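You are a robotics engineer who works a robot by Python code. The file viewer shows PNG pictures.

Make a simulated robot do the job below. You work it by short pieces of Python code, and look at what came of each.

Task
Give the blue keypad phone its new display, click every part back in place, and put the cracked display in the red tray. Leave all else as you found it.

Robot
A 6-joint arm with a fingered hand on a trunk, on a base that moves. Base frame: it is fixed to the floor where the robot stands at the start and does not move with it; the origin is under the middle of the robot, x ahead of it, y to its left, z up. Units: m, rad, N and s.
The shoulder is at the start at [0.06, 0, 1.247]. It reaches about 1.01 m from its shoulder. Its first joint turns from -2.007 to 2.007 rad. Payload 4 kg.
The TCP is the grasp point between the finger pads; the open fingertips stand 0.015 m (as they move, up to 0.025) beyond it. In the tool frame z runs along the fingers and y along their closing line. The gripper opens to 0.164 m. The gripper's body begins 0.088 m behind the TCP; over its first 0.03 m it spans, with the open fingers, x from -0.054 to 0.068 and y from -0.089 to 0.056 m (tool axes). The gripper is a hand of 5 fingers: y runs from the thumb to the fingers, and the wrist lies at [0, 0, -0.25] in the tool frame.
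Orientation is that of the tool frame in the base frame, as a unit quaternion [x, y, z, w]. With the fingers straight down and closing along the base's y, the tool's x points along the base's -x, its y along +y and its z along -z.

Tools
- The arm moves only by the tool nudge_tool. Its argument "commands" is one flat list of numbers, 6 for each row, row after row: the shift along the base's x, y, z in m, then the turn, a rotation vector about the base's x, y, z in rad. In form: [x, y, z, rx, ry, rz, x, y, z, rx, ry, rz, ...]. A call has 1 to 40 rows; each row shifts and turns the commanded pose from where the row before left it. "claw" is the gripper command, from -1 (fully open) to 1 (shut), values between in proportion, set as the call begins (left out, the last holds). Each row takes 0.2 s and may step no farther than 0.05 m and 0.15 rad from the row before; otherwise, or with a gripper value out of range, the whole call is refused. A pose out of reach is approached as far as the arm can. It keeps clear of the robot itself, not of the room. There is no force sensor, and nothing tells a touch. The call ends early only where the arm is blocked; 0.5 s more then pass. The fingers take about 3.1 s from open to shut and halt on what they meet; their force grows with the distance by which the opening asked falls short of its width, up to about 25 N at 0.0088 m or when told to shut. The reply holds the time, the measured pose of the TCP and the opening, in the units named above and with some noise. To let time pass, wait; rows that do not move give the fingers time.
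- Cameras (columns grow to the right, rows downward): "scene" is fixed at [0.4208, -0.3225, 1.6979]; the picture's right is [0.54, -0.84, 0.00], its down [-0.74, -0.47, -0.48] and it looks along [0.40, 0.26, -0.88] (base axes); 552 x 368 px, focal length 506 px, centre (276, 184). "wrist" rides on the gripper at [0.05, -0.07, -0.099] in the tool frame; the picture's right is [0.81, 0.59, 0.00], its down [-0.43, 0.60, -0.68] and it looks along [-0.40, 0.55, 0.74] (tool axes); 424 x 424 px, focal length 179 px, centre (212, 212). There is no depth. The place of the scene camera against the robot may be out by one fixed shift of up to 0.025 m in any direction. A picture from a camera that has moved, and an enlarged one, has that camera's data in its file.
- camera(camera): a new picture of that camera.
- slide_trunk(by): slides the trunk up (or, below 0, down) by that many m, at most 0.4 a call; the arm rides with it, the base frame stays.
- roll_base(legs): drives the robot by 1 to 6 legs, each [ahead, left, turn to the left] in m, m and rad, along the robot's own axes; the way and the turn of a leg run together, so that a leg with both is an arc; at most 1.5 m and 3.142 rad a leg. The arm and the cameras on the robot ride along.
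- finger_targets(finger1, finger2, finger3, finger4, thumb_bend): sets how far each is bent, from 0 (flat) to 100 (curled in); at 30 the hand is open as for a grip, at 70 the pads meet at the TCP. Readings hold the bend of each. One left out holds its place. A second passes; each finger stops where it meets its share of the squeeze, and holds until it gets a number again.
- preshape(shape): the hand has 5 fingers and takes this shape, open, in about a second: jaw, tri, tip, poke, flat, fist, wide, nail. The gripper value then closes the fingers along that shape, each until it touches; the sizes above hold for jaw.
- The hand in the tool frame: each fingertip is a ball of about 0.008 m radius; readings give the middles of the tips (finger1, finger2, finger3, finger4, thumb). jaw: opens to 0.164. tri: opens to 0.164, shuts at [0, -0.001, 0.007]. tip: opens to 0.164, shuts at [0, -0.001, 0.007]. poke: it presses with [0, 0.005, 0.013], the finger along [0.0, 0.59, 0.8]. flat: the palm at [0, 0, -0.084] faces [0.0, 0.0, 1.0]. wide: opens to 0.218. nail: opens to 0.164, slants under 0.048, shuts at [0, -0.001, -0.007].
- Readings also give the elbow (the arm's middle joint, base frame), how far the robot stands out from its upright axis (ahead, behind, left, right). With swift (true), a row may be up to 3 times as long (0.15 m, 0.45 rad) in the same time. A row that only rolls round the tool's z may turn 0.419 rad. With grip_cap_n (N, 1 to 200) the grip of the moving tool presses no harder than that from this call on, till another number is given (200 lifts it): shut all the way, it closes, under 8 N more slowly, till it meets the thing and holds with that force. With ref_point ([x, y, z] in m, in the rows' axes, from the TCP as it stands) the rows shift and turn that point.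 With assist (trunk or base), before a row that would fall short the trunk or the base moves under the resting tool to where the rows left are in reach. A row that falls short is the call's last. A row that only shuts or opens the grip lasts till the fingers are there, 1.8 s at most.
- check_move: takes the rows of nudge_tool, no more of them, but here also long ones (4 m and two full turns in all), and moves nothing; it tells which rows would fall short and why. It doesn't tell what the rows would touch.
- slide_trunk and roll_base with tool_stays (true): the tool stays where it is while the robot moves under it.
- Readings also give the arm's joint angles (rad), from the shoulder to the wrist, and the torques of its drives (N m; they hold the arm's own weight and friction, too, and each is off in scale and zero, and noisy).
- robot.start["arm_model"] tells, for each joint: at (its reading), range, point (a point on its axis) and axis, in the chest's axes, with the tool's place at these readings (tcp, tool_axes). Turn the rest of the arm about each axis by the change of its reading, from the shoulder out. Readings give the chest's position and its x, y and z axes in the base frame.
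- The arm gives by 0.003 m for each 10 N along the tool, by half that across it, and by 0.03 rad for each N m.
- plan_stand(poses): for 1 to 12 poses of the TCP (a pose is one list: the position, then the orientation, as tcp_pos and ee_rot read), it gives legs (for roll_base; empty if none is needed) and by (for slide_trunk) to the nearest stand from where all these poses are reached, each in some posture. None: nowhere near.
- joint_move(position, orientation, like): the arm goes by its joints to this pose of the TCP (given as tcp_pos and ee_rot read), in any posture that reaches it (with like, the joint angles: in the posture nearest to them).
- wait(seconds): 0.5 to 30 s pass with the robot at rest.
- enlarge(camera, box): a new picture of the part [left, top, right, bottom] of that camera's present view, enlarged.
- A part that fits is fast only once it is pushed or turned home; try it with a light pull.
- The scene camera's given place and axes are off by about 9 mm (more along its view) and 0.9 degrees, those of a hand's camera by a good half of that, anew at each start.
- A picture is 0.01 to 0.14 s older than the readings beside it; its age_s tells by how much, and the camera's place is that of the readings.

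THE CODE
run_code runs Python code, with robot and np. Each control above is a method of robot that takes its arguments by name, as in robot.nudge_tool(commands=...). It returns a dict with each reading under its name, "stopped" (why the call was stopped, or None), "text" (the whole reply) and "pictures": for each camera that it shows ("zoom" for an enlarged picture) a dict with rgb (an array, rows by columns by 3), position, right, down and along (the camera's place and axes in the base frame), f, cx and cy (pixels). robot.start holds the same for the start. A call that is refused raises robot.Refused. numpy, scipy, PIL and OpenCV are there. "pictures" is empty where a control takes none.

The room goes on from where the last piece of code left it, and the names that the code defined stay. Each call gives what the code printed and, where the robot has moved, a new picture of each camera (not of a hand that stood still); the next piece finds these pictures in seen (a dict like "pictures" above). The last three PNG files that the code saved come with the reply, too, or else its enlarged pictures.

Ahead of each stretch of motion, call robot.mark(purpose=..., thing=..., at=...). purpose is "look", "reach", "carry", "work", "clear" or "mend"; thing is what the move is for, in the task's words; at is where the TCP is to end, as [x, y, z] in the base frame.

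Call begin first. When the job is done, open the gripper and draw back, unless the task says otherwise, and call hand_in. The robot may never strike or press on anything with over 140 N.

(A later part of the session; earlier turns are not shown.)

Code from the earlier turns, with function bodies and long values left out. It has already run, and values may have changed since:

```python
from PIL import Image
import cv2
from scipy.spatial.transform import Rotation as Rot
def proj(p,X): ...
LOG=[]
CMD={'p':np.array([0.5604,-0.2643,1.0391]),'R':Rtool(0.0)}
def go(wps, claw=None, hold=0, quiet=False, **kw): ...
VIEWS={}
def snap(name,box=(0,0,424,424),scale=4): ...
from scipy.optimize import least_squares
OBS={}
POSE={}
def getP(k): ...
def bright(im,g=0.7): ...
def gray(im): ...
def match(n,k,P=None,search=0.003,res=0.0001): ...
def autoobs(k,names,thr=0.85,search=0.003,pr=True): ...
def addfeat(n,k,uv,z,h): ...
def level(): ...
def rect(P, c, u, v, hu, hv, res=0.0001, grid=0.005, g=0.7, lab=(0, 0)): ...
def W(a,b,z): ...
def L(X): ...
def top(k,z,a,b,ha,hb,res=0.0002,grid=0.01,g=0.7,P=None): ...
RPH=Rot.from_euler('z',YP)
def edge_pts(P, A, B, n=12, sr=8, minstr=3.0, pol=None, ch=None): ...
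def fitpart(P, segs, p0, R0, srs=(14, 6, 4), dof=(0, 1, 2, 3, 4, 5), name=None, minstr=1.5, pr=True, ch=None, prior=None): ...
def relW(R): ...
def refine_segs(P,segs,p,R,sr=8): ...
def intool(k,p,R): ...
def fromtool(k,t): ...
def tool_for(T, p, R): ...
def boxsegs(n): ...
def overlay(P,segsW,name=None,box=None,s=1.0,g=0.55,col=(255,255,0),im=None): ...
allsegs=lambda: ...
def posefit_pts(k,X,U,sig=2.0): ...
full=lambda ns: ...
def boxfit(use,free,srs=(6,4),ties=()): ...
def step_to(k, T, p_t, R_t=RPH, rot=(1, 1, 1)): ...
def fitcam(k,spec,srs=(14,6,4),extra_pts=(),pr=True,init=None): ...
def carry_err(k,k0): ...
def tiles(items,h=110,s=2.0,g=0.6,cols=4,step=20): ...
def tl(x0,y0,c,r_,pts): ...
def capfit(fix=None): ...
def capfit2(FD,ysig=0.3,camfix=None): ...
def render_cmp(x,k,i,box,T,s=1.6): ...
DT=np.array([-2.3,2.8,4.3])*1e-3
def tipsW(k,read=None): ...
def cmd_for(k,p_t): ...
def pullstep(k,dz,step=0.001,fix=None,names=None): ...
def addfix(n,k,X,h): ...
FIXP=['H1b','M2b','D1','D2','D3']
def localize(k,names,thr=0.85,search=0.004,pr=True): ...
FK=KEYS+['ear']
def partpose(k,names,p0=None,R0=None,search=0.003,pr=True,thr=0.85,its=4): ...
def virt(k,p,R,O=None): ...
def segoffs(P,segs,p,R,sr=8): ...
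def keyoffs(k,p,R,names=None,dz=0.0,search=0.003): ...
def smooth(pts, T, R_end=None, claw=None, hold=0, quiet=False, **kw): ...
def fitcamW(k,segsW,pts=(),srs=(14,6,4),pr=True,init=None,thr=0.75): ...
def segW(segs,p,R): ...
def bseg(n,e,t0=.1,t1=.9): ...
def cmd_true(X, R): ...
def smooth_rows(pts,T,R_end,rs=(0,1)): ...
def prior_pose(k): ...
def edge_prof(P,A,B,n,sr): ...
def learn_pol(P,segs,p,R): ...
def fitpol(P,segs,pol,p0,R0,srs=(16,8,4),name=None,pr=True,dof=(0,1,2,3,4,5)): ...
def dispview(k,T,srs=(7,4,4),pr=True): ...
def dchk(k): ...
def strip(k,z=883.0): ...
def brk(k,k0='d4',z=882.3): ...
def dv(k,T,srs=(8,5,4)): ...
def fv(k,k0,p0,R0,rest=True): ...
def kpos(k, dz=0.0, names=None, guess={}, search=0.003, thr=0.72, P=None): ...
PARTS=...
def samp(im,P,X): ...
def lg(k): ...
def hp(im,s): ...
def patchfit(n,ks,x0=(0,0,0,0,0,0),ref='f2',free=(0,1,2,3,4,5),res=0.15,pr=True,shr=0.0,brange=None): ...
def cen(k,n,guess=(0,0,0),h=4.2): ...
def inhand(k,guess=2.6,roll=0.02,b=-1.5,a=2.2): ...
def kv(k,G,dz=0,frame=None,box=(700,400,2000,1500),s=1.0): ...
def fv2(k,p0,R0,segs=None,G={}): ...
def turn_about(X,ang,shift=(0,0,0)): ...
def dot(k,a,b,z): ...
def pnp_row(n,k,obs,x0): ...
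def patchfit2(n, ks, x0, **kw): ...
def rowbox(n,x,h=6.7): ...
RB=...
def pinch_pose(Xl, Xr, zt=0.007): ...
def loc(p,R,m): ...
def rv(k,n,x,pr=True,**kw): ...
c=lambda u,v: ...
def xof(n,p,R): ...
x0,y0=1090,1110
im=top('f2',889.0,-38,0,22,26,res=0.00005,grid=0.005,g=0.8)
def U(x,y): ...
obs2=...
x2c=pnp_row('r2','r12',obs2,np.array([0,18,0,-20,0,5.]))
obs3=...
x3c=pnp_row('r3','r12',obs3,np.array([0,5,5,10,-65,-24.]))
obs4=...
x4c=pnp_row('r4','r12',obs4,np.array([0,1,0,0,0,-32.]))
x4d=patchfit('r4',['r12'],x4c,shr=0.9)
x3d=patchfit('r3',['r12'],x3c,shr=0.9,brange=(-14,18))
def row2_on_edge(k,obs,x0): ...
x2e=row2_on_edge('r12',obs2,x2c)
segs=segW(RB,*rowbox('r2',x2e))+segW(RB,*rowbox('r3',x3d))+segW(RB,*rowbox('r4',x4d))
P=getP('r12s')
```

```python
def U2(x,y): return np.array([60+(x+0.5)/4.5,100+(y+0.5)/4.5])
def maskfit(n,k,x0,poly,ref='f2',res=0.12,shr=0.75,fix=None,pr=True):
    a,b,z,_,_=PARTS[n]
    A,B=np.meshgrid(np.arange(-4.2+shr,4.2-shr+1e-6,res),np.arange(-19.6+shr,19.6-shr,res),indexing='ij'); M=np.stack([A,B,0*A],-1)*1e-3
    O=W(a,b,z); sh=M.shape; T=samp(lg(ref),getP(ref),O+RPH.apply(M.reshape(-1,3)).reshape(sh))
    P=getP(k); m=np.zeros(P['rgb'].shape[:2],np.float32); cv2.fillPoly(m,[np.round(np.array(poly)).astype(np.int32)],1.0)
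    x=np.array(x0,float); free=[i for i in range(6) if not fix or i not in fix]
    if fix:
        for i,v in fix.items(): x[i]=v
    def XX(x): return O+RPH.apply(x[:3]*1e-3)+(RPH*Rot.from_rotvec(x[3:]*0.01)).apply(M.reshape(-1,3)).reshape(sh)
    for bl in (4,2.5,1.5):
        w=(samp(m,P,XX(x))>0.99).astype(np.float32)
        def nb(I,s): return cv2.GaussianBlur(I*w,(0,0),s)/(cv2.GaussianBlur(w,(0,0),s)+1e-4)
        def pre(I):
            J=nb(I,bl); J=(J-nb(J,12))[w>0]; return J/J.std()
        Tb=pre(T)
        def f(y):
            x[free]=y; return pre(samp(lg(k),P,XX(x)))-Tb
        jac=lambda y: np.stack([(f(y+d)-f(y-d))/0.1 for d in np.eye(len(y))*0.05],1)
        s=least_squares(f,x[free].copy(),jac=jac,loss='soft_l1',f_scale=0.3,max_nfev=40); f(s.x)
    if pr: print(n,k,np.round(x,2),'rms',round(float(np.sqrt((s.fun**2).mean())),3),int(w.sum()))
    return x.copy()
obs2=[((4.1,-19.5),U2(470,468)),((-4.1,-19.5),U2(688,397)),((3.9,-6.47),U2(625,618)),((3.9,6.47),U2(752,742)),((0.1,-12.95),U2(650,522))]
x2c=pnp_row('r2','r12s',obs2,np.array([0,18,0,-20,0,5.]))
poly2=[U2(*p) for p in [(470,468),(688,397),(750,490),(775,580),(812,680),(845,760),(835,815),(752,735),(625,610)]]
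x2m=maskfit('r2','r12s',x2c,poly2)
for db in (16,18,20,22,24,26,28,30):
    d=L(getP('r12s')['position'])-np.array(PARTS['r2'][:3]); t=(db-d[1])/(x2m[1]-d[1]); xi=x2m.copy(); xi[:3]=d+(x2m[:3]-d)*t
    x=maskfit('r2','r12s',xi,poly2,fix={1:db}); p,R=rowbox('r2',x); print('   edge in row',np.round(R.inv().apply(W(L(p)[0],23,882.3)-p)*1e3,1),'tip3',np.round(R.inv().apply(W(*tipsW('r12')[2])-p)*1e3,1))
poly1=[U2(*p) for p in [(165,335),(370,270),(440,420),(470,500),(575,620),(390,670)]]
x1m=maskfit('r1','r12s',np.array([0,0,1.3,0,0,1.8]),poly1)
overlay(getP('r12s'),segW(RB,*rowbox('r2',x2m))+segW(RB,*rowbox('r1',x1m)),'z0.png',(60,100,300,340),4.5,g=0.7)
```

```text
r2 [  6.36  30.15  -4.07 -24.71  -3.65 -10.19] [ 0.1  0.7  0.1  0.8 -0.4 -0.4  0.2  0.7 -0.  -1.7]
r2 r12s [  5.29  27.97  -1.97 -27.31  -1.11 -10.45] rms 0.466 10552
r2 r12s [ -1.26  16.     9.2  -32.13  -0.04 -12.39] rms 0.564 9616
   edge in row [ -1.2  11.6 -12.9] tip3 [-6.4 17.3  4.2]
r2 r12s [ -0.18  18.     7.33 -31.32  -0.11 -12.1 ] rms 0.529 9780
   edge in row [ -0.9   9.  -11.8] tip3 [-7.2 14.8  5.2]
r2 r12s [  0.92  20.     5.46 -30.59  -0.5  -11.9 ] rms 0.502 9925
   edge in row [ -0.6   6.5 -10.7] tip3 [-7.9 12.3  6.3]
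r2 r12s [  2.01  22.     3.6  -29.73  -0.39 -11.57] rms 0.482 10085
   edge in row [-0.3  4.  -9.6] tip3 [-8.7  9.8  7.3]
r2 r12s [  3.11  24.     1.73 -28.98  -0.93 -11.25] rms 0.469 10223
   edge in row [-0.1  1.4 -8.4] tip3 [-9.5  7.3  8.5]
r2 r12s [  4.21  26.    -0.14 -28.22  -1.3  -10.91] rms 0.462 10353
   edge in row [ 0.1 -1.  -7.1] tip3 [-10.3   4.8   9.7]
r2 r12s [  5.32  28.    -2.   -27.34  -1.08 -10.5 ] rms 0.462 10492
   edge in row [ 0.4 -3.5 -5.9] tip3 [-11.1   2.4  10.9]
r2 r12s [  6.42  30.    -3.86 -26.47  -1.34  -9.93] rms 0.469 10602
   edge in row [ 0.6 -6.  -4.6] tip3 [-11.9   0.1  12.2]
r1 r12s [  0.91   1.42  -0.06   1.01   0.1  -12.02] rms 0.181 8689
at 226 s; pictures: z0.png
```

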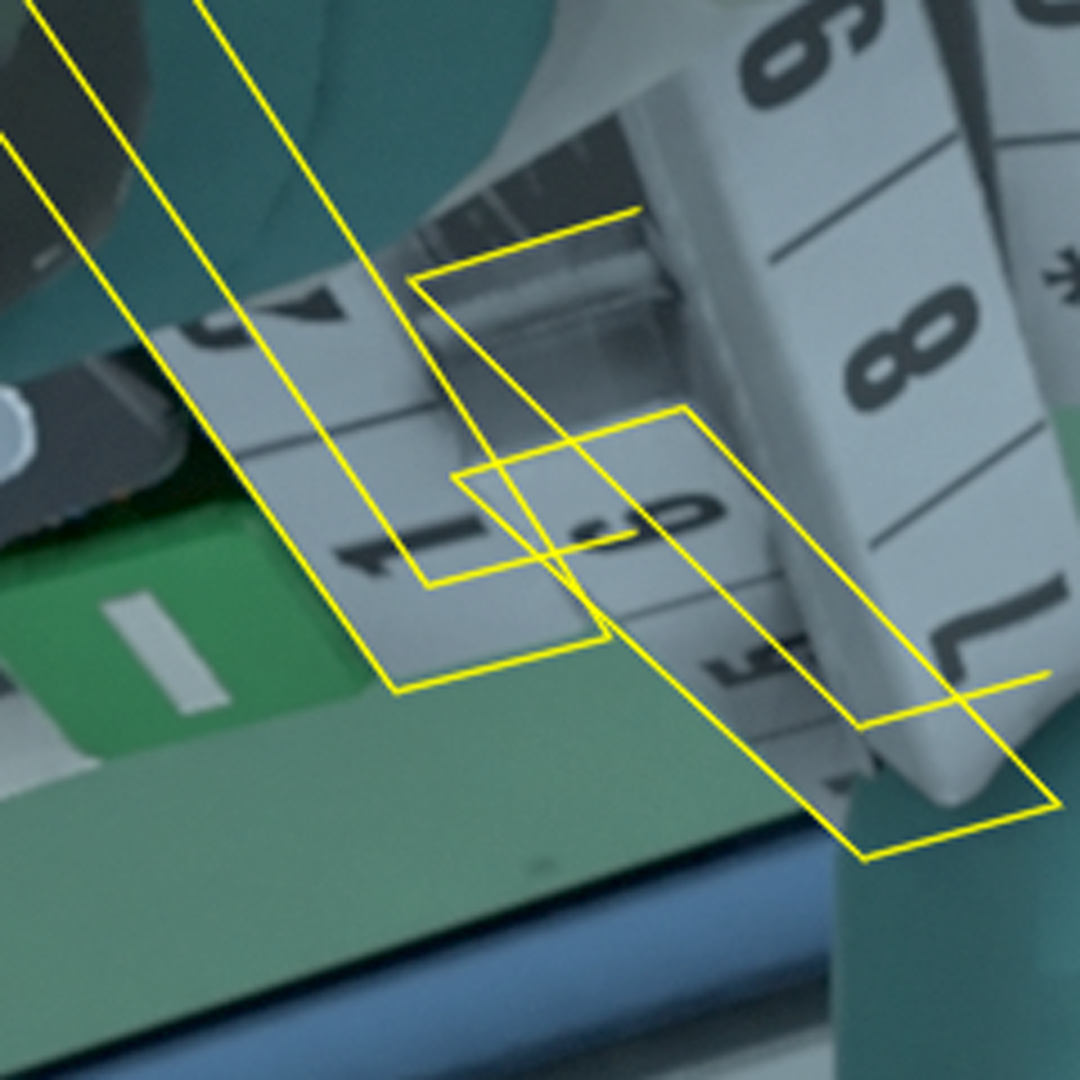

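```python
def look2(k,x2,x3=None):
    snap(k,(0,0,400,300),6)
    localize(k,FIXP+['H1','H2','M2','M1'],thr=0.8,pr=False); print(k,'t',LOG[-1]['clock'],'tcp',L(POSE[k][0]),np.round(RPH.inv().apply(POSE[k][0]-CMD['p'])*1e3,2),list(OBS[k]),LOG[-1]['bend'])
    snap(k+'s',(165,180,235,250),6); POSE[k+'s']=POSE[k]
    print(tipsW(k)[[2,4]])
    P=getP(k+'s'); Image.fromarray(cv2.resize(bright(P['rgb'],0.7)[60:340,40:320],None,fx=3.8,fy=3.8,interpolation=cv2.INTER_CUBIC)).save('z0.png')
print(L(CMD['p']))
tgt=CMD['p']+RPH.apply(np.array([-0.1,-4.3,-1.9])*1e-3)
robot.mark(purpose='mend',thing='key row 4-5-6',at=[float(v) for v in tgt])
r=smooth([tgt],1.4,hold=1,quiet=True)
look2('r13',x2m)
```

```text
[-53.02  -1.18 907.93]
r13 t 228.0 tcp [-53.52  -5.42 905.66] [-0.4   0.06 -0.37] ['H1b', 'M2b', 'D2', 'H1', 'H2', 'M1'] [0.0, 26.0, 57.0, 0.0, 65.0]
[[-39.41  30.03 894.97]
 [-48.09 -20.78 892.24]]
at 228 s; pictures: scene, wrist, z0.png
```

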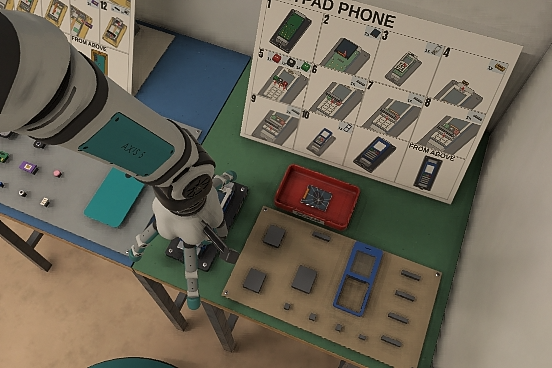

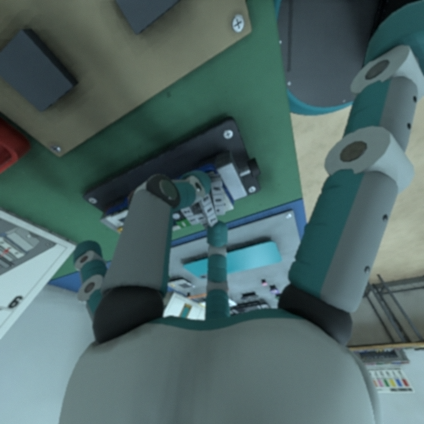

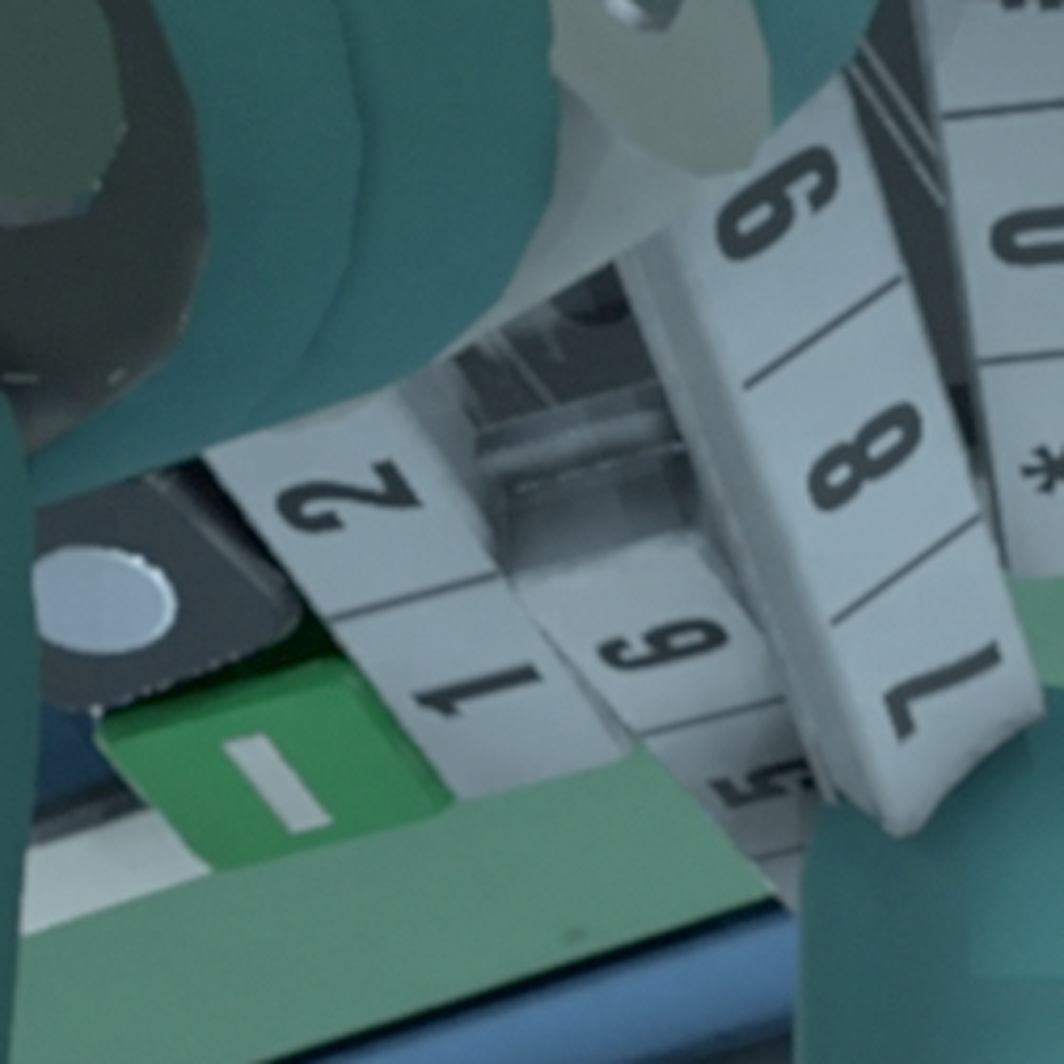

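```python
def U3(x,y): return np.array([40+(x+0.5)/3.8,60+(y+0.5)/3.8])
obs2=[((4.1,-19.5),U3(505,580)),((-4.1,-19.5),U3(695,528)),((3.9,-6.47),U3(640,735)),((3.9,6.47),U3(752,862)),((0.1,-12.95),U3(662,645))]
x2c=pnp_row('r2','r13s',obs2,x2m)
poly2=[U3(*p) for p in [(505,580),(695,528),(760,630),(785,700),(808,790),(798,900),(752,858),(640,733)]]
x2n=maskfit('r2','r13s',x2c,poly2)
poly1=[U3(*p) for p in [(210,460),(390,400),(500,585),(625,745),(455,795)]]
x1n=maskfit('r1','r13s',x1m,poly1)
poly3=[U3(*p) for p in [(690,200),(770,180),(780,125),(835,85),(1035,705),(900,820)]]
x3n=maskfit('r3','r13s',x3d+np.array([0,-4.2,-2,0,0,0]),poly3)
def on_edge(n,k,x):
    c=L(getP(k)['position'])-np.array(PARTS[n][:3]); best=None
    for t in np.arange(0.9,1.1,0.0005):
        xi=x.copy(); xi[:3]=c+(x[:3]-c)*t; p,R=rowbox(n,xi); E=R.inv().apply(W(L(p)[0],23,882.3)-p)*1e3
        if best is None or abs(E[2]+6.7)<best[0]: best=(abs(E[2]+6.7),xi,E,t)
    print(' on edge',np.round(best[1],2),'pivot',np.round(best[2],1),round(best[3],4)); return best[1]
x2o=on_edge('r2','r13s',x2n); x2o12=on_edge('r2','r12s',x2m)
overlay(getP('r13s'),segW(RB,*rowbox('r2',x2n))+segW(RB,*rowbox('r3',x3n)),'z0.png',(40,60,320,340),3.8,g=0.7)
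```

```text
r2 [  4.18  24.5    0.6  -14.8    1.4  -10.37] [-0.   0.8  0.2  0.9 -0.3 -0.6  0.2  0.9 -0.  -2. ]
r2 r13s [  5.81  27.27  -1.96 -16.38   1.4  -10.59] rms 0.442 10553
r1 r13s [  1.16   0.71   0.1    0.85   0.28 -10.27] rms 0.121 11062
r3 r13s [  0.24   4.86   3.61   0.05 -64.36 -23.53] rms 0.144 15668
 on edge [  4.83  25.38  -0.28 -16.38   1.4  -10.59] pivot [ 0.3 -1.3 -6.7] 0.985
 on edge [  4.61  26.69  -0.78 -27.31  -1.11 -10.45] pivot [ 0.2 -1.9 -6.7] 0.9895
at 228 s; pictures: z0.png
```

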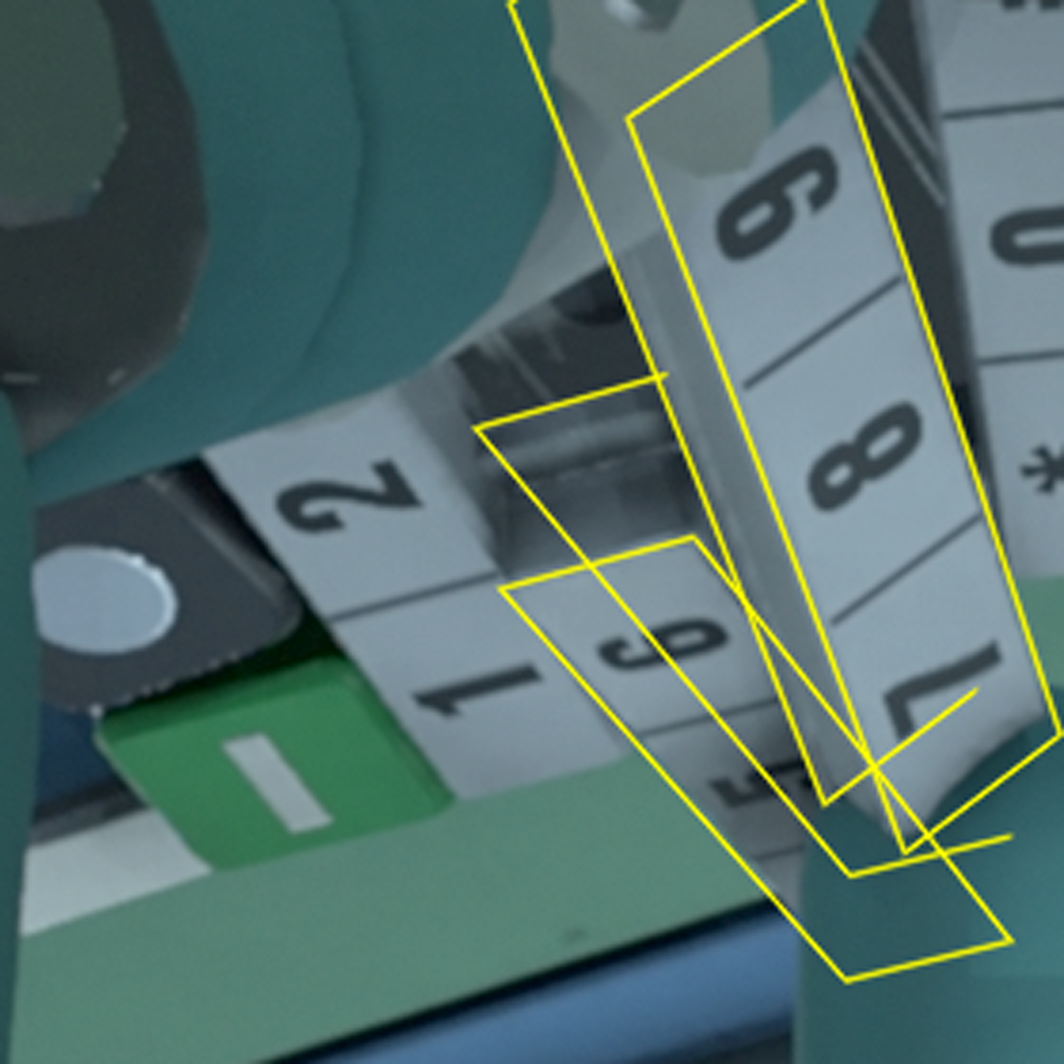

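```python
Xc=W(-33,16,890.5)
dR=Rot.from_rotvec(RPH.apply([-0.01,0,0]))
p1=Xc+dR.apply(CMD['p']-Xc)+RPH.apply(np.array([-0.2,-1.5,-1.05])*1e-3); R1=dR*CMD['R']
p2=p1+RPH.apply(np.array([3.6,-2.0,2.8])*1e-3)
robot.mark(purpose='mend',thing='key row 4-5-6',at=[float(v) for v in p2])
r=go([(p1,R1,0.0007),(p1,None,0.01),(p2,None,0.0009)],hold=1,quiet=True)
look2('r14',x2m)
```

```text
r14 t 230.3 tcp [-50.66  -9.37 907.36] [-0.95 -0.55 -0.63] ['H1b', 'M2b', 'D2', 'H1', 'H2', 'M1'] [0.0, 26.0, 57.0, 0.0, 65.0]
[[-36.85  25.85 896.39]
 [-45.17 -24.85 894.1 ]]
at 230 s; pictures: scene, wrist, z0.png
```

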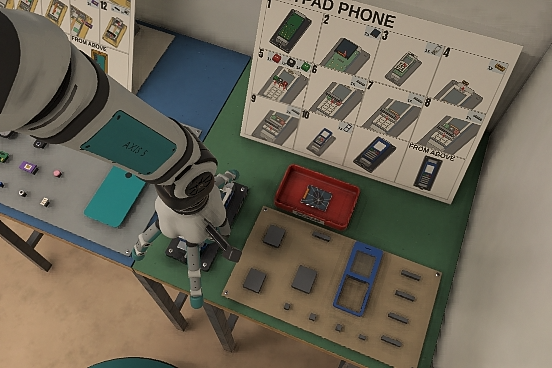

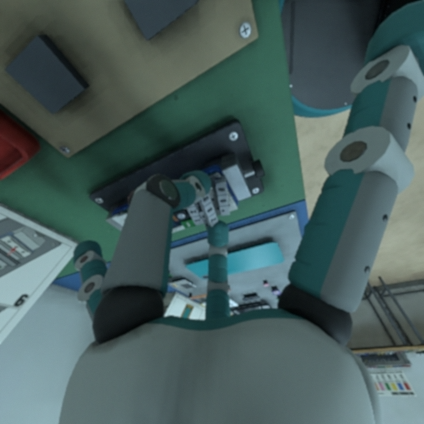

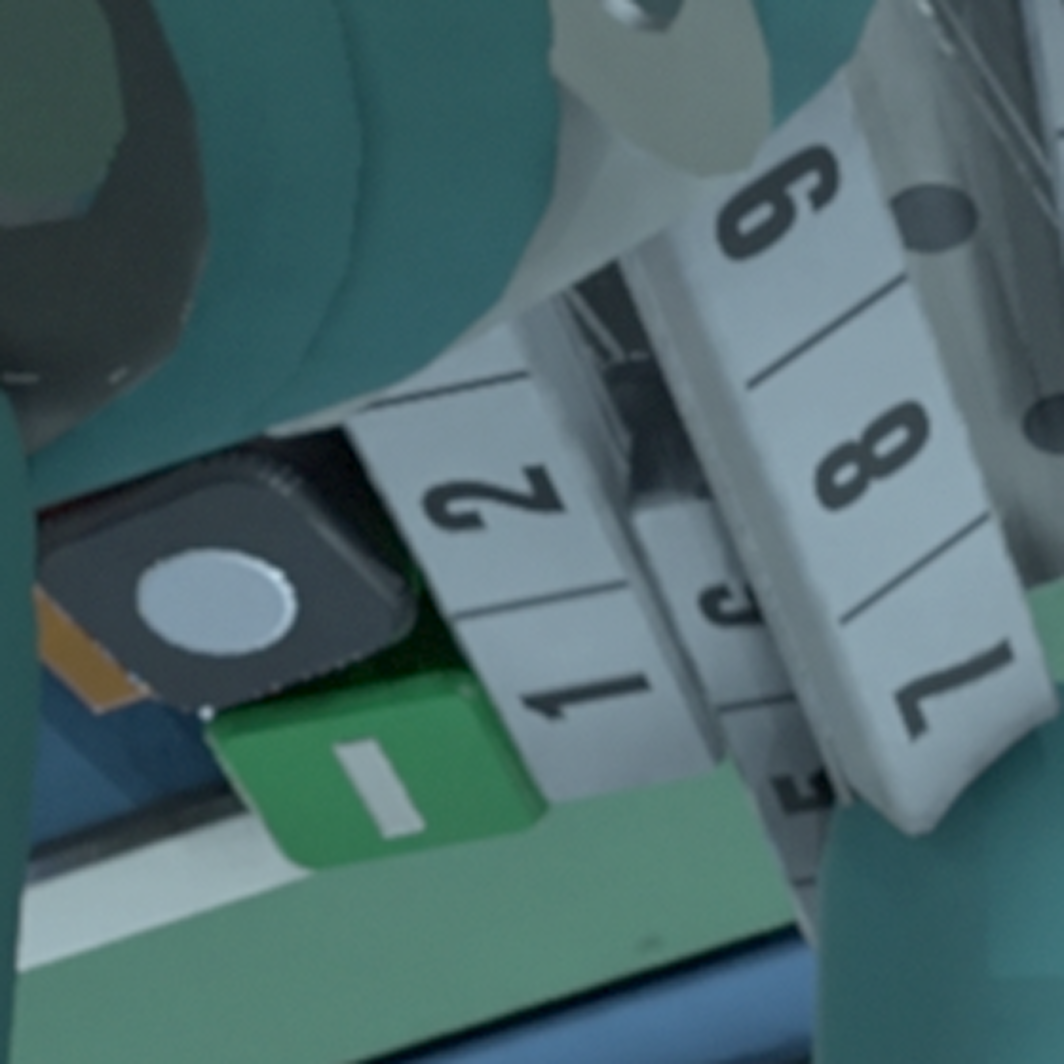

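```python
poly2=[U3(*p) for p in [(640,515),(695,505),(755,620),(785,700),(822,790),(812,920),(720,715)]]
P=getP('r14s')
def on_plane(P,uv,z):
    d=P['along']+P['right']*(uv[0]-P['cx'])/P['f']+P['down']*(uv[1]-P['cy'])/P['f']; t=(z*1e-3-P['position'][2])/d[2]; return L(P['position']+t*d)
for nm,u in [('end corner',(637,513)),('div65',(720,712)),('div54',(795,885))]:
    print(nm,on_plane(P,U3(*u),889.0))
for nm,u in [('r1 div23',(360,410)),('r1 div23b',(525,374)),('r1 div12',(460,615)),('r1 div12b',(625,583)),('r1 end',(550,803))]:
    print(nm,on_plane(P,U3(*u),890.3))
x2n=maskfit('r2','r14s',np.array([4.8,23,0,0,0,-17.]),poly2,fix={2:0.3,4:0})
x2n2=maskfit('r2','r14s',x2n,poly2,fix={2:0.3,4:0,3:0})
poly1=[U3(*p) for p in [(350,425),(510,335),(715,755),(552,800)]]
x1n=maskfit('r1','r14s',x1n,poly1)
poly3=[U3(*p) for p in [(690,200),(770,180),(780,125),(840,85),(1045,705),(915,820)]]
x3n=maskfit('r3','r14s',x3n+np.array([2.9,-4,1.7,0,0,0]),poly3)
print(kpos('r14',0,names=['green','black','red']) if 'green' in FK else list(FK))
overlay(getP('r14s'),segW(RB,*rowbox('r2',x2n))+segW(RB,*rowbox('r3',x3n)),'z0.png',(40,60,320,340),3.8,g=0.7)
```

```text
end corner [-27.55   4.59 889.  ]
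div65 [-24.5   17.41 889.  ]
div54 [-21.66  29.87 889.  ]
r1 div23 [-21.59  -6.95 890.3 ]
r1 div23b [-28.33  -5.69 890.3 ]
r1 div12 [-18.72   5.41 890.3 ]
r1 div12b [-25.74   6.86 890.3 ]
r1 end [-15.72  18.03 890.3 ]
r2 r14s [ 4.13 24.26  0.3   1.15  0.   -7.98] rms 0.51 2752
r2 r14s [ 4.14 24.13  0.3   0.    0.   -8.61] rms 0.51 2838
r1 r14s [ -0.08   0.92   0.22   0.58  -0.63 -20.27] rms 0.133 12531
r3 r14s [  2.9    0.89   5.22   0.24 -63.84 -21.46] rms 0.143 15615
{'green': [1.39, 0.82, 0.88], 'black': [0.75, 0.96, 0.99]}
at 230 s; pictures: z0.png
```

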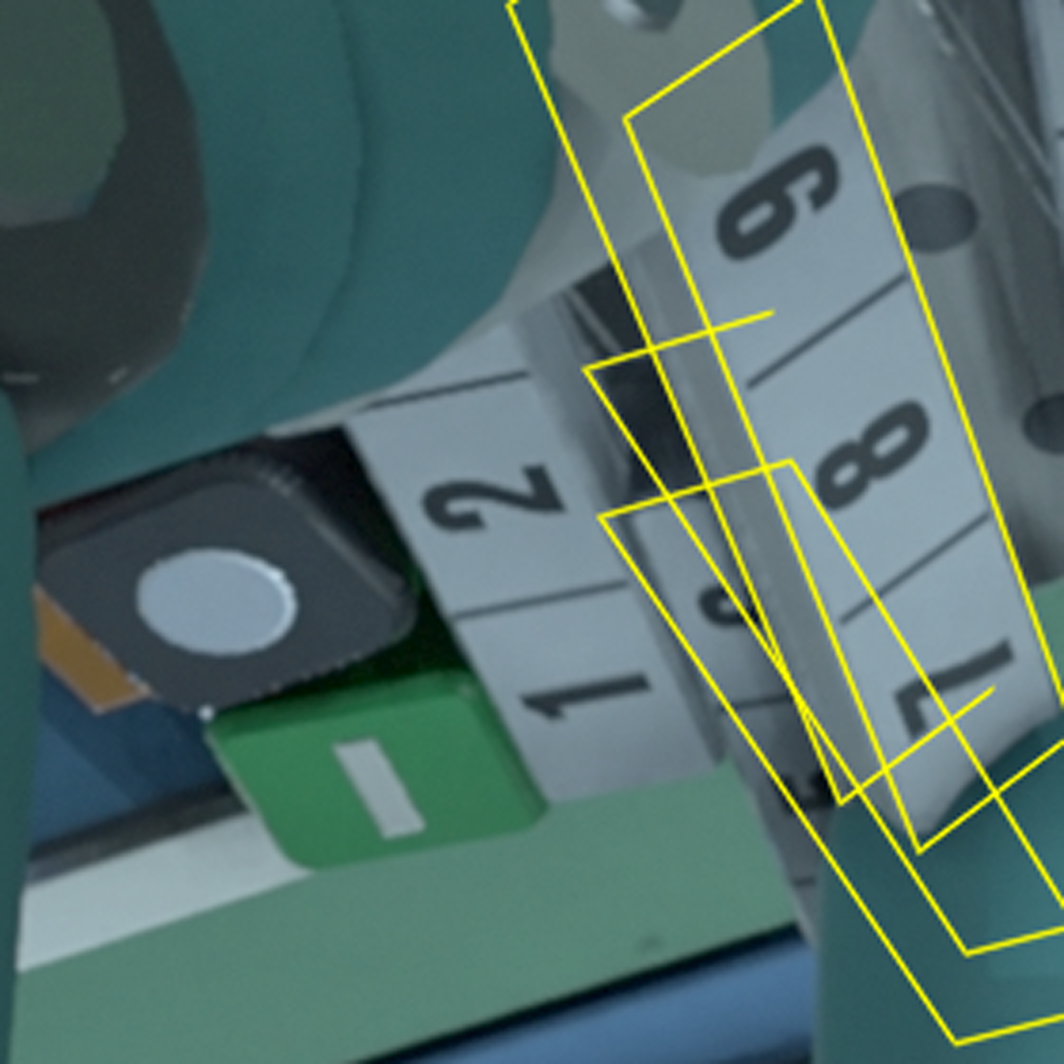

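```python
def tiptool(ks,i):
    return np.mean([np.array(VIEWS[k]['read']['fingertips'])[i] for k in ks],0)+DT
t3=tiptool(['r11','r12','r13','r14'],2); t5=tiptool(['r11','r12','r13','r14'],4); print(t3-DT,t5-DT)
k='r14'; pT,RT=POSE[k]
x3u=x3n+np.array([-0.3,-0.6,0.55,0,0,0])
p3,R3=rowbox('r3',x3u); T3=(RT.inv().apply(p3-pT),RT.inv()*R3)
x2u=np.array([6.0,24.5,0.3,0,0,-22.]); x1u=np.array([-0.5,0.1,1.3,0,0,-20.3])
def sdf_box(X,n,x):
    p,R=rowbox(n,x); q=R.inv().apply(X-p)*1e3
    out=[]
    for c,h in (((0,0,-3.35),(4.25,19.5,3.35)),((0,0,-6.0),(4.25,22,0.7))):
        d=np.abs(q-np.array(c))-np.array(h); out.append(np.linalg.norm(np.maximum(d,0),axis=-1)+np.minimum(d.max(-1),0))
    return np.minimum(*out)
gA,gB=np.meshgrid(np.linspace(-4.25,4.25,35),np.linspace(-22,22,177),indexing='ij'); UND=np.stack([gA.ravel(),gB.ravel(),0*gA.ravel()-6.7],1)*1e-3
def clr(p,R):
    X=p+R.apply(T3[0]+T3[1].apply(UND)); d2=sdf_box(X,'r2',x2u); i=d2.argmin(); B=p+R.apply(t3)
    return dict(und2=round(d2.min(),2),at=L(X[i]).tolist(),und1=round(sdf_box(X,'r1',x1u).min(),2),ball2=round(float(sdf_box(B,'r2',x2u))-8,2),ball1=round(float(sdf_box(B,'r1',x1u))-8,2),ball=L(B).tolist(),th4=round(float(sdf_box(p+R.apply(t5),'r4',x4c))-8,1))
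print(clr(pT,RT))
ax2=RPH.apply([0.975,-0.22,0])
def pose_ball(B,pitch):
    R=Rot.from_rotvec(ax2*pitch)*RT; return W(*B)-R.apply(t3),R
B0=L(pT+RT.apply(t3))
WP=[pose_ball(B0+np.array([2.6,-4.5,2.2]),-0.02),pose_ball((-31.5,18.6,898.6),-0.08),pose_ball((-29.8,17.8,898.2),-0.225)]
prev=(pT,RT)
for w in WP:
    for s in (0.25,0.5,0.75,1):
        R=Rot.from_rotvec((w[1]*prev[1].inv()).as_rotvec()*s)*prev[1]; print(s,clr(prev[0]+(w[0]-prev[0])*s,R))
    prev=w
```

```text
[-0.017775  0.027575  0.009375] [-0.000075 -0.0221    0.00855 ]
{'und2': np.float64(0.28), 'at': [-35.4, 6.57, 889.55], 'und1': np.float64(4.92), 'ball2': 0.77, 'ball1': 6.8, 'ball': [-36.03, 25.04, 896.66], 'th4': 6.8}
0.25 {'und2': np.float64(0.34), 'at': [-35.58, 6.39, 889.5], 'und1': np.float64(4.24), 'ball2': 0.82, 'ball1': 6.16, 'ball': [-35.38, 23.91, 897.21], 'th4': 8.2}
0.5 {'und2': np.float64(0.37), 'at': [-35.53, 6.4, 889.6], 'und1': np.float64(3.81), 'ball2': 0.98, 'ball1': 5.65, 'ball': [-34.73, 22.79, 897.76], 'th4': 9.6}
0.75 {'und2': np.float64(0.43), 'at': [-35.47, 6.41, 889.69], 'und1': np.float64(3.71), 'ball2': 1.26, 'ball1': 5.25, 'ball': [-34.08, 21.67, 898.31], 'th4': 11.0}
1 {'und2': np.float64(0.77), 'at': [-35.02, 6.31, 890.07], 'und1': np.float64(3.83), 'ball2': 1.64, 'ball1': 4.93, 'ball': [-33.43, 20.54, 898.86], 'th4': 12.5}
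0.25 {'und2': np.float64(0.94), 'at': [-34.47, 6.2, 890.24], 'und1': np.float64(3.91), 'ball2': 1.52, 'ball1': 4.46, 'ball': [-32.94, 20.07, 898.79], 'th4': 13.4}
0.5 {'und2': np.float64(1.09), 'at': [-33.91, 6.09, 890.39], 'und1': np.float64(3.97), 'ball2': 1.42, 'ball1': 4.01, 'ball': [-32.46, 19.59, 898.72], 'th4': 14.3}
0.75 {'und2': np.float64(1.23), 'at': [-33.36, 5.97, 890.53], 'und1': np.float64(4.03), 'ball2': 1.36, 'ball1': 3.56, 'ball': [-31.98, 19.1, 898.66], 'th4': 15.2}
1 {'und2': np.float64(1.25), 'at': [-30.92, 15.15, 890.55], 'und1': np.float64(3.84), 'ball2': 1.3, 'ball1': 3.13, 'ball': [-31.5, 18.6, 898.6], 'th4': 16.2}
0.25 {'und2': np.float64(1.24), 'at': [-30.54, 14.74, 890.54], 'und1': np.float64(3.55), 'ball2': 1.17, 'ball1': 2.73, 'ball': [-31.06, 18.47, 898.47], 'th4': 17.3}
0.5 {'und2': np.float64(1.26), 'at': [-30.18, 14.28, 890.56], 'und1': np.float64(3.3), 'ball2': 1.06, 'ball1': 2.35, 'ball': [-30.63, 18.29, 898.36], 'th4': 18.5}
0.75 {'und2': np.float64(1.31), 'at': [-29.82, 13.79, 890.61], 'und1': np.float64(3.07), 'ball2': 0.97, 'ball1': 2.0, 'ball': [-30.21, 18.07, 898.27], 'th4': 19.8}
1 {'und2': np.float64(1.4), 'at': [-29.47, 13.25, 890.7], 'und1': np.float64(2.86), 'ball2': 0.9, 'ball1': 1.68, 'ball': [-29.8, 17.8, 898.2], 'th4': 21.1}
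at 230 s; pictures: none, as the robot has not moved
```

```python
cp,cR=VIEWS['r14']['cmd']; dRc=RT.inv()*cR; offp=cp-pT
def C(w): return (w[0]+offp,w[1]*dRc)
wps=[]; prev=(pT,RT)
for w,n in zip(WP,(4,3,7)):
    for s in np.arange(1,n+1)/n:
        R=Rot.from_rotvec((w[1]*prev[1].inv()).as_rotvec()*s)*prev[1]; Bp=(prev[0]+prev[1].apply(t3))*(1-s)+(w[0]+w[1].apply(t3))*s
        c=C((Bp-R.apply(t3),R)); wps.append((c[0],c[1],0.0499))
    prev=w
robot.mark(purpose='mend',thing='key row 4-5-6',at=[float(v) for v in wps[-1][0]])
r=go(wps,hold=1,quiet=True); print(r['stopped'])
look2('r15',None); print(clr(*POSE['r15']))
```

```text
None
r15 t 233.4 tcp [-43.13 -11.49 918.07] [-0.37  1.34  0.6 ] ['H1b', 'M2b', 'D2', 'H1', 'H2', 'M1'] [0.0, 26.0, 57.0, 0.0, 66.0]
[[-29.98  20.89 898.23]
 [-38.05 -29.49 908.3 ]]
{'und2': np.float64(2.71), 'at': [-28.82, 15.18, 892.01], 'und1': np.float64(3.8), 'ball2': 2.2, 'ball1': 2.68, 'ball': [-29.23, 19.73, 899.5], 'th4': 21.5}
at 233 s; pictures: scene, wrist, z0.png
```

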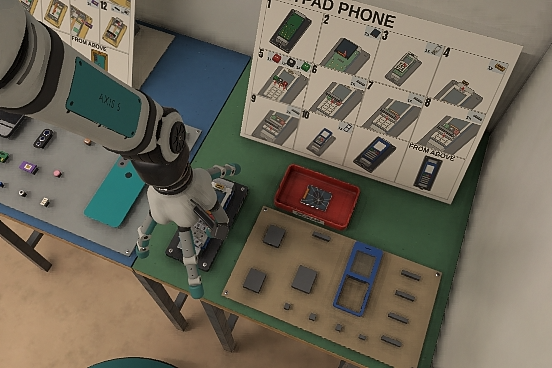

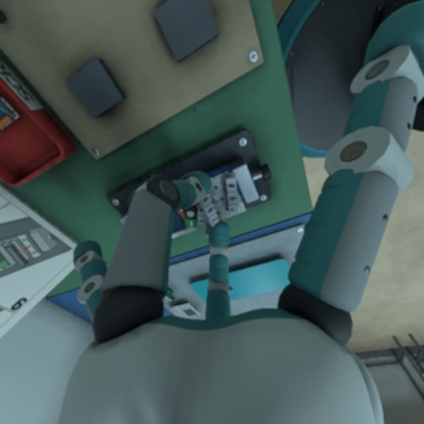

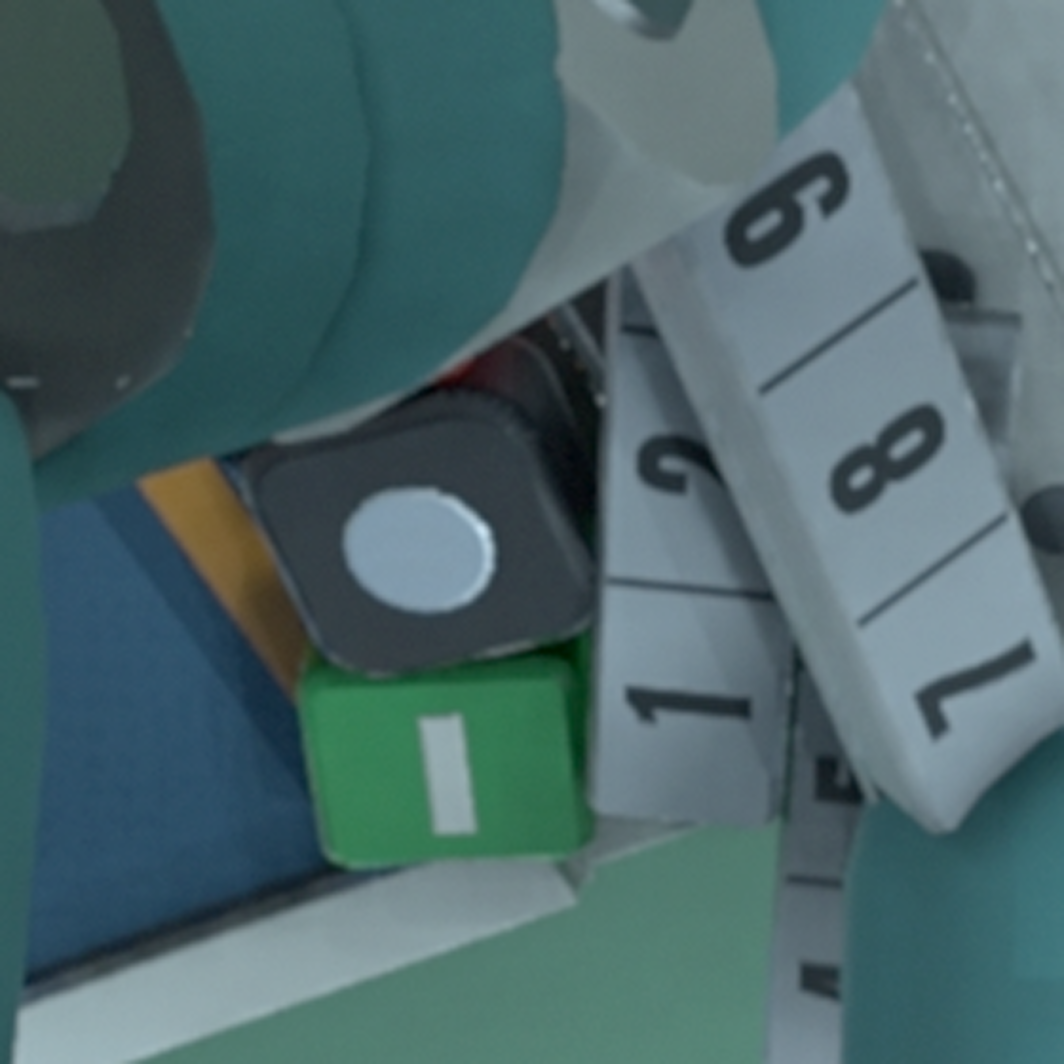

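```python
P=getP('r15s')
for nm,u in [('r2 div54',(787,880)),('r2 edge a',(790,700)),('r2 edge b',(772,1050)),('5',(816,778)),('4',(800,985))]:
    print(nm,on_plane(P,U3(*u),889.3))
for nm,u in [('flange1',(1020,317)),('flange2',(945,312))]:
    print(nm,on_plane(P,U3(*u),883.0))
for nm,u in [('r1 div23',(622,328)),('r1 div12',(607,581)),('r1 div12b',(770,596)),('r1 end',(592,808)),('r1 end b',(775,825))]:
    print(nm,on_plane(P,U3(*u),890.3))
for nm,u in [('green bar0',(440,714)),('green bar1',(456,834)),('black',(420,550))]:
    print(nm,on_plane(P,U3(*u),890.3),on_plane(P,U3(*u),889.1))
im=top('r15',889.3,-22,5,45,45,res=0.00009,grid=0.01,g=0.7); Image.fromarray(im).save('z0.png')
S=robot.camera(camera='scene')['pictures']['scene']
uv=proj(S,W(-20,0,889))
Z=robot.enlarge(camera='scene',box=[uv[0]-46,uv[1]-31,uv[0]+46,uv[1]+30.3])['pictures']['zoom']
Image.fromarray(cv2.resize(bright(Z['rgb'],0.7),None,fx=2,fy=2,interpolation=cv2.INTER_CUBIC)).save('z1.png')
for k in ('r12','r13','r14','r15'): print(k,VIEWS[k]['read']['joint torques'])
```

```text
r2 div54 [-14.55  23.14 889.3 ]
r2 edge a [-19.42  13.89 889.3 ]
r2 edge b [ -9.12  32.21 889.3 ]
5 [-18.47  18.33 889.3 ]
4 [-12.19  29.1  889.3 ]
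flange1 [-35.46   3.55 883.  ]
flange2 [-32.62   1.96 883.  ]
r1 div23 [-22.34  -7.01 890.3 ]
r1 div12 [-15.57   4.15 890.3 ]
r1 div12b [-21.63   7.8  890.3 ]
r1 end [ -8.91  15.   890.3 ]
r1 end b [-15.97  19.3  890.3 ]
green bar0 [ -5.32   7.48 890.3 ] [ -4.71   8.23 889.1 ]
green bar1 [ -2.54  13.78 890.3 ] [ -1.91  14.59 889.1 ]
black [ -9.01  -0.67 890.3 ] [ -8.43   0.01 889.1 ]
r12 [0.71, -18.94, -0.33, -4.38, 0.0, 0.03, 0.09]
r13 [0.05, -18.37, -0.43, -5.03, -0.08, -0.12, 0.15]
r14 [0.49, -18.31, -0.34, -5.07, 0.0, -0.1, 0.13]
r15 [0.49, -19.07, -0.71, -5.62, -0.35, -0.13, 0.21]
at 233 s; pictures: z0.png, z1.png
```

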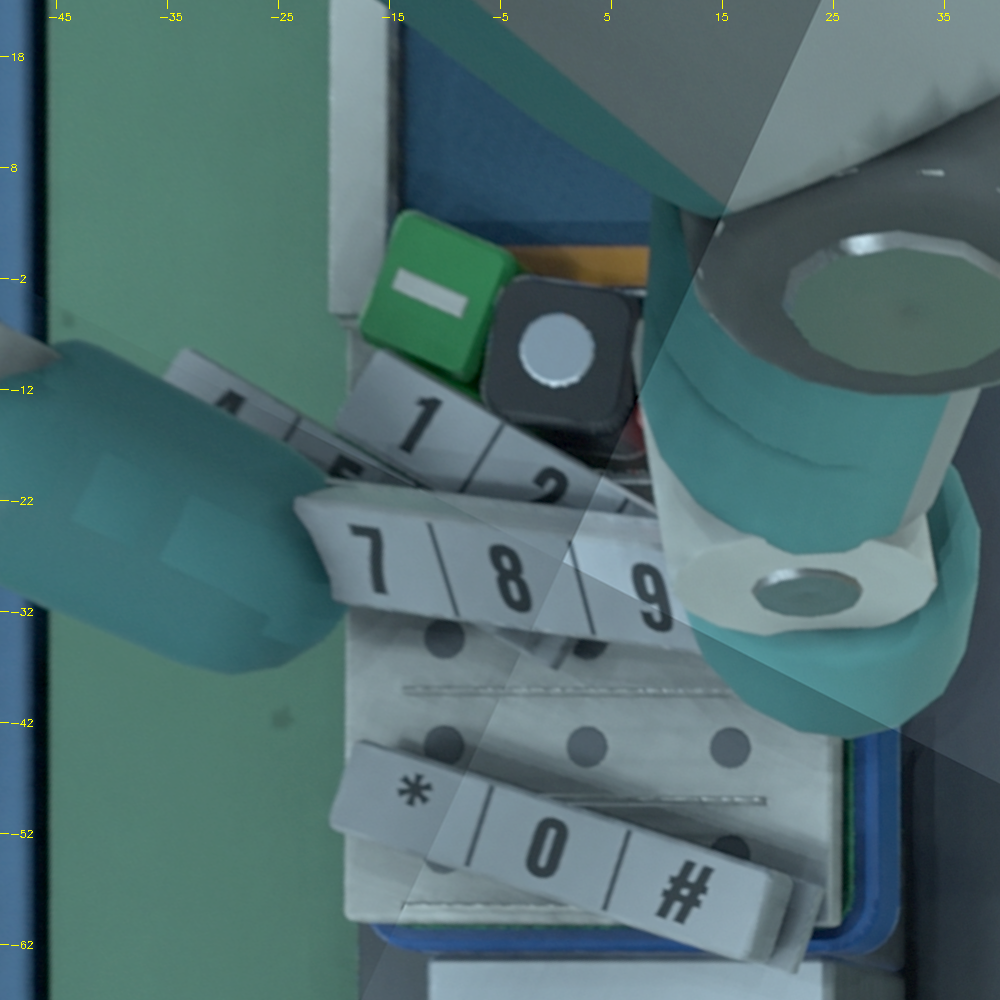

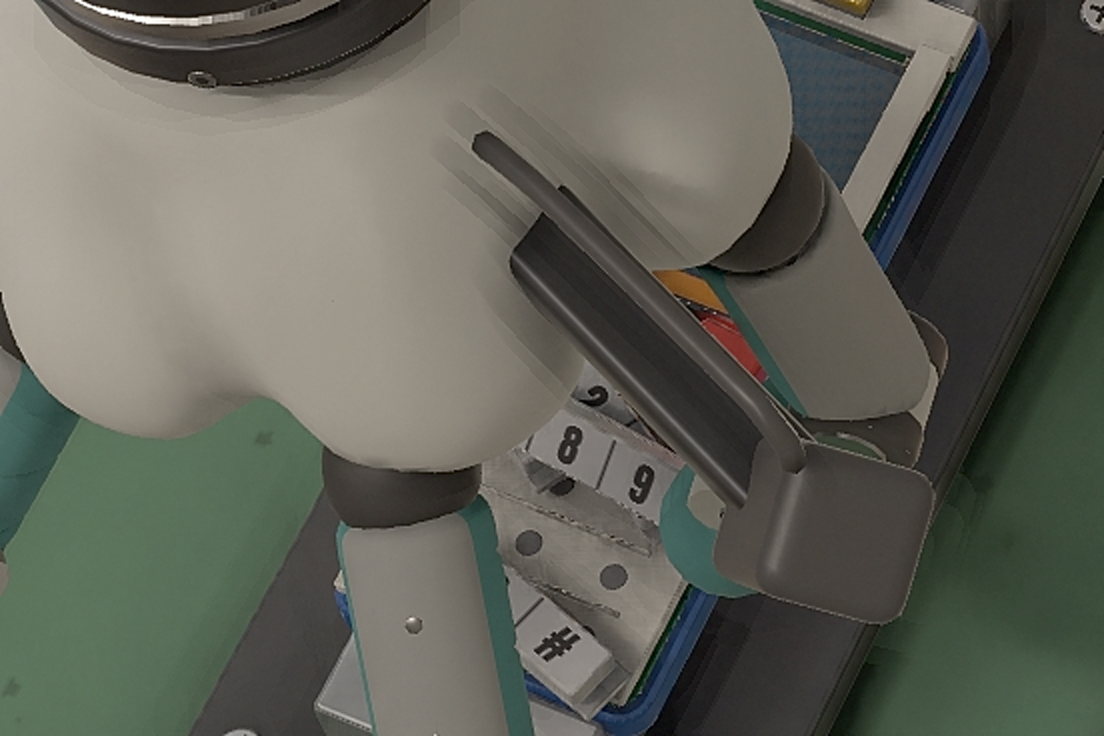

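```python
def circ(P,Cw,r,n=48):
    d=Cw-P['position']; D=np.linalg.norm(d); d/=D; u=np.cross(d,[0,0,1]); u/=np.linalg.norm(u); v=np.cross(d,u)
    c=Cw-d*r*r/D; rr=r*np.sqrt(1-(r/D)**2); t=np.linspace(0,2*np.pi,n+1); X=c+rr*(np.cos(t)[:,None]*u+np.sin(t)[:,None]*v)
    return list(zip(X[:-1],X[1:]))
k='r15'; pT,RT=POSE[k]; P=getP(k)
x2u=np.array([-21.1+32.9,19.5,0.3,0,0,-51.2]); x1u=np.array([0.64,0.64,1.3,0,0,-54.5])
segs=circ(P,pT+RT.apply(t3),0.008)+circ(P,pT+RT.apply(t5),0.008)+segW(RB,*rowbox('r2',x2u))+segW(RB,pT+RT.apply(T3[0]),RT*T3[1])
overlay(P,segs,'z0.png',(1020,960,1500,1520),2.0,g=0.7)
print(clr(pT,RT))
print([ (k,VIEWS[k]['read']['fingertips'][2]) for k in ('r11','r12','r13','r14','r15')])
print([ (k,np.round((np.array(VIEWS[k]['read']['tcp_pos'])-VIEWS[k]['cmd'][0])*1e3,1).tolist(),np.round(RPH.inv().apply((POSE[k][1]*VIEWS[k]['cmd'][1].inv()).as_rotvec()),4).tolist()) for k in ('r11','r12','r13','r14','r15')])
```

```text
{'und2': np.float64(2.73), 'at': [-28.82, 15.18, 892.01], 'und1': np.float64(5.28), 'ball2': 2.62, 'ball1': 6.81, 'ball': [-29.23, 19.73, 899.5], 'th4': 21.5}
[('r11', [-0.0177, 0.025, 0.0086]), ('r12', [-0.0189, 0.0282, 0.0095]), ('r13', [-0.0174, 0.0286, 0.0097]), ('r14', [-0.0171, 0.0285, 0.0097]), ('r15', [-0.0173, 0.029, 0.0105])]
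[('r11', [-0.8, 1.0, 0.4], [-0.0013, 0.0018, -0.0011]), ('r12', [-0.6, 0.2, -0.8], [-0.0022, 0.0033, -0.0006]), ('r13', [-0.1, 0.9, 0.5], [-0.0018, 0.0049, -0.0007]), ('r14', [-0.8, -0.2, 1.1], [-0.0009, 0.0016, 0.0008]), ('r15', [-1.0, 1.2, -0.7], [-0.0018, -0.0054, 0.0049])]
at 233 s; pictures: z0.png
```

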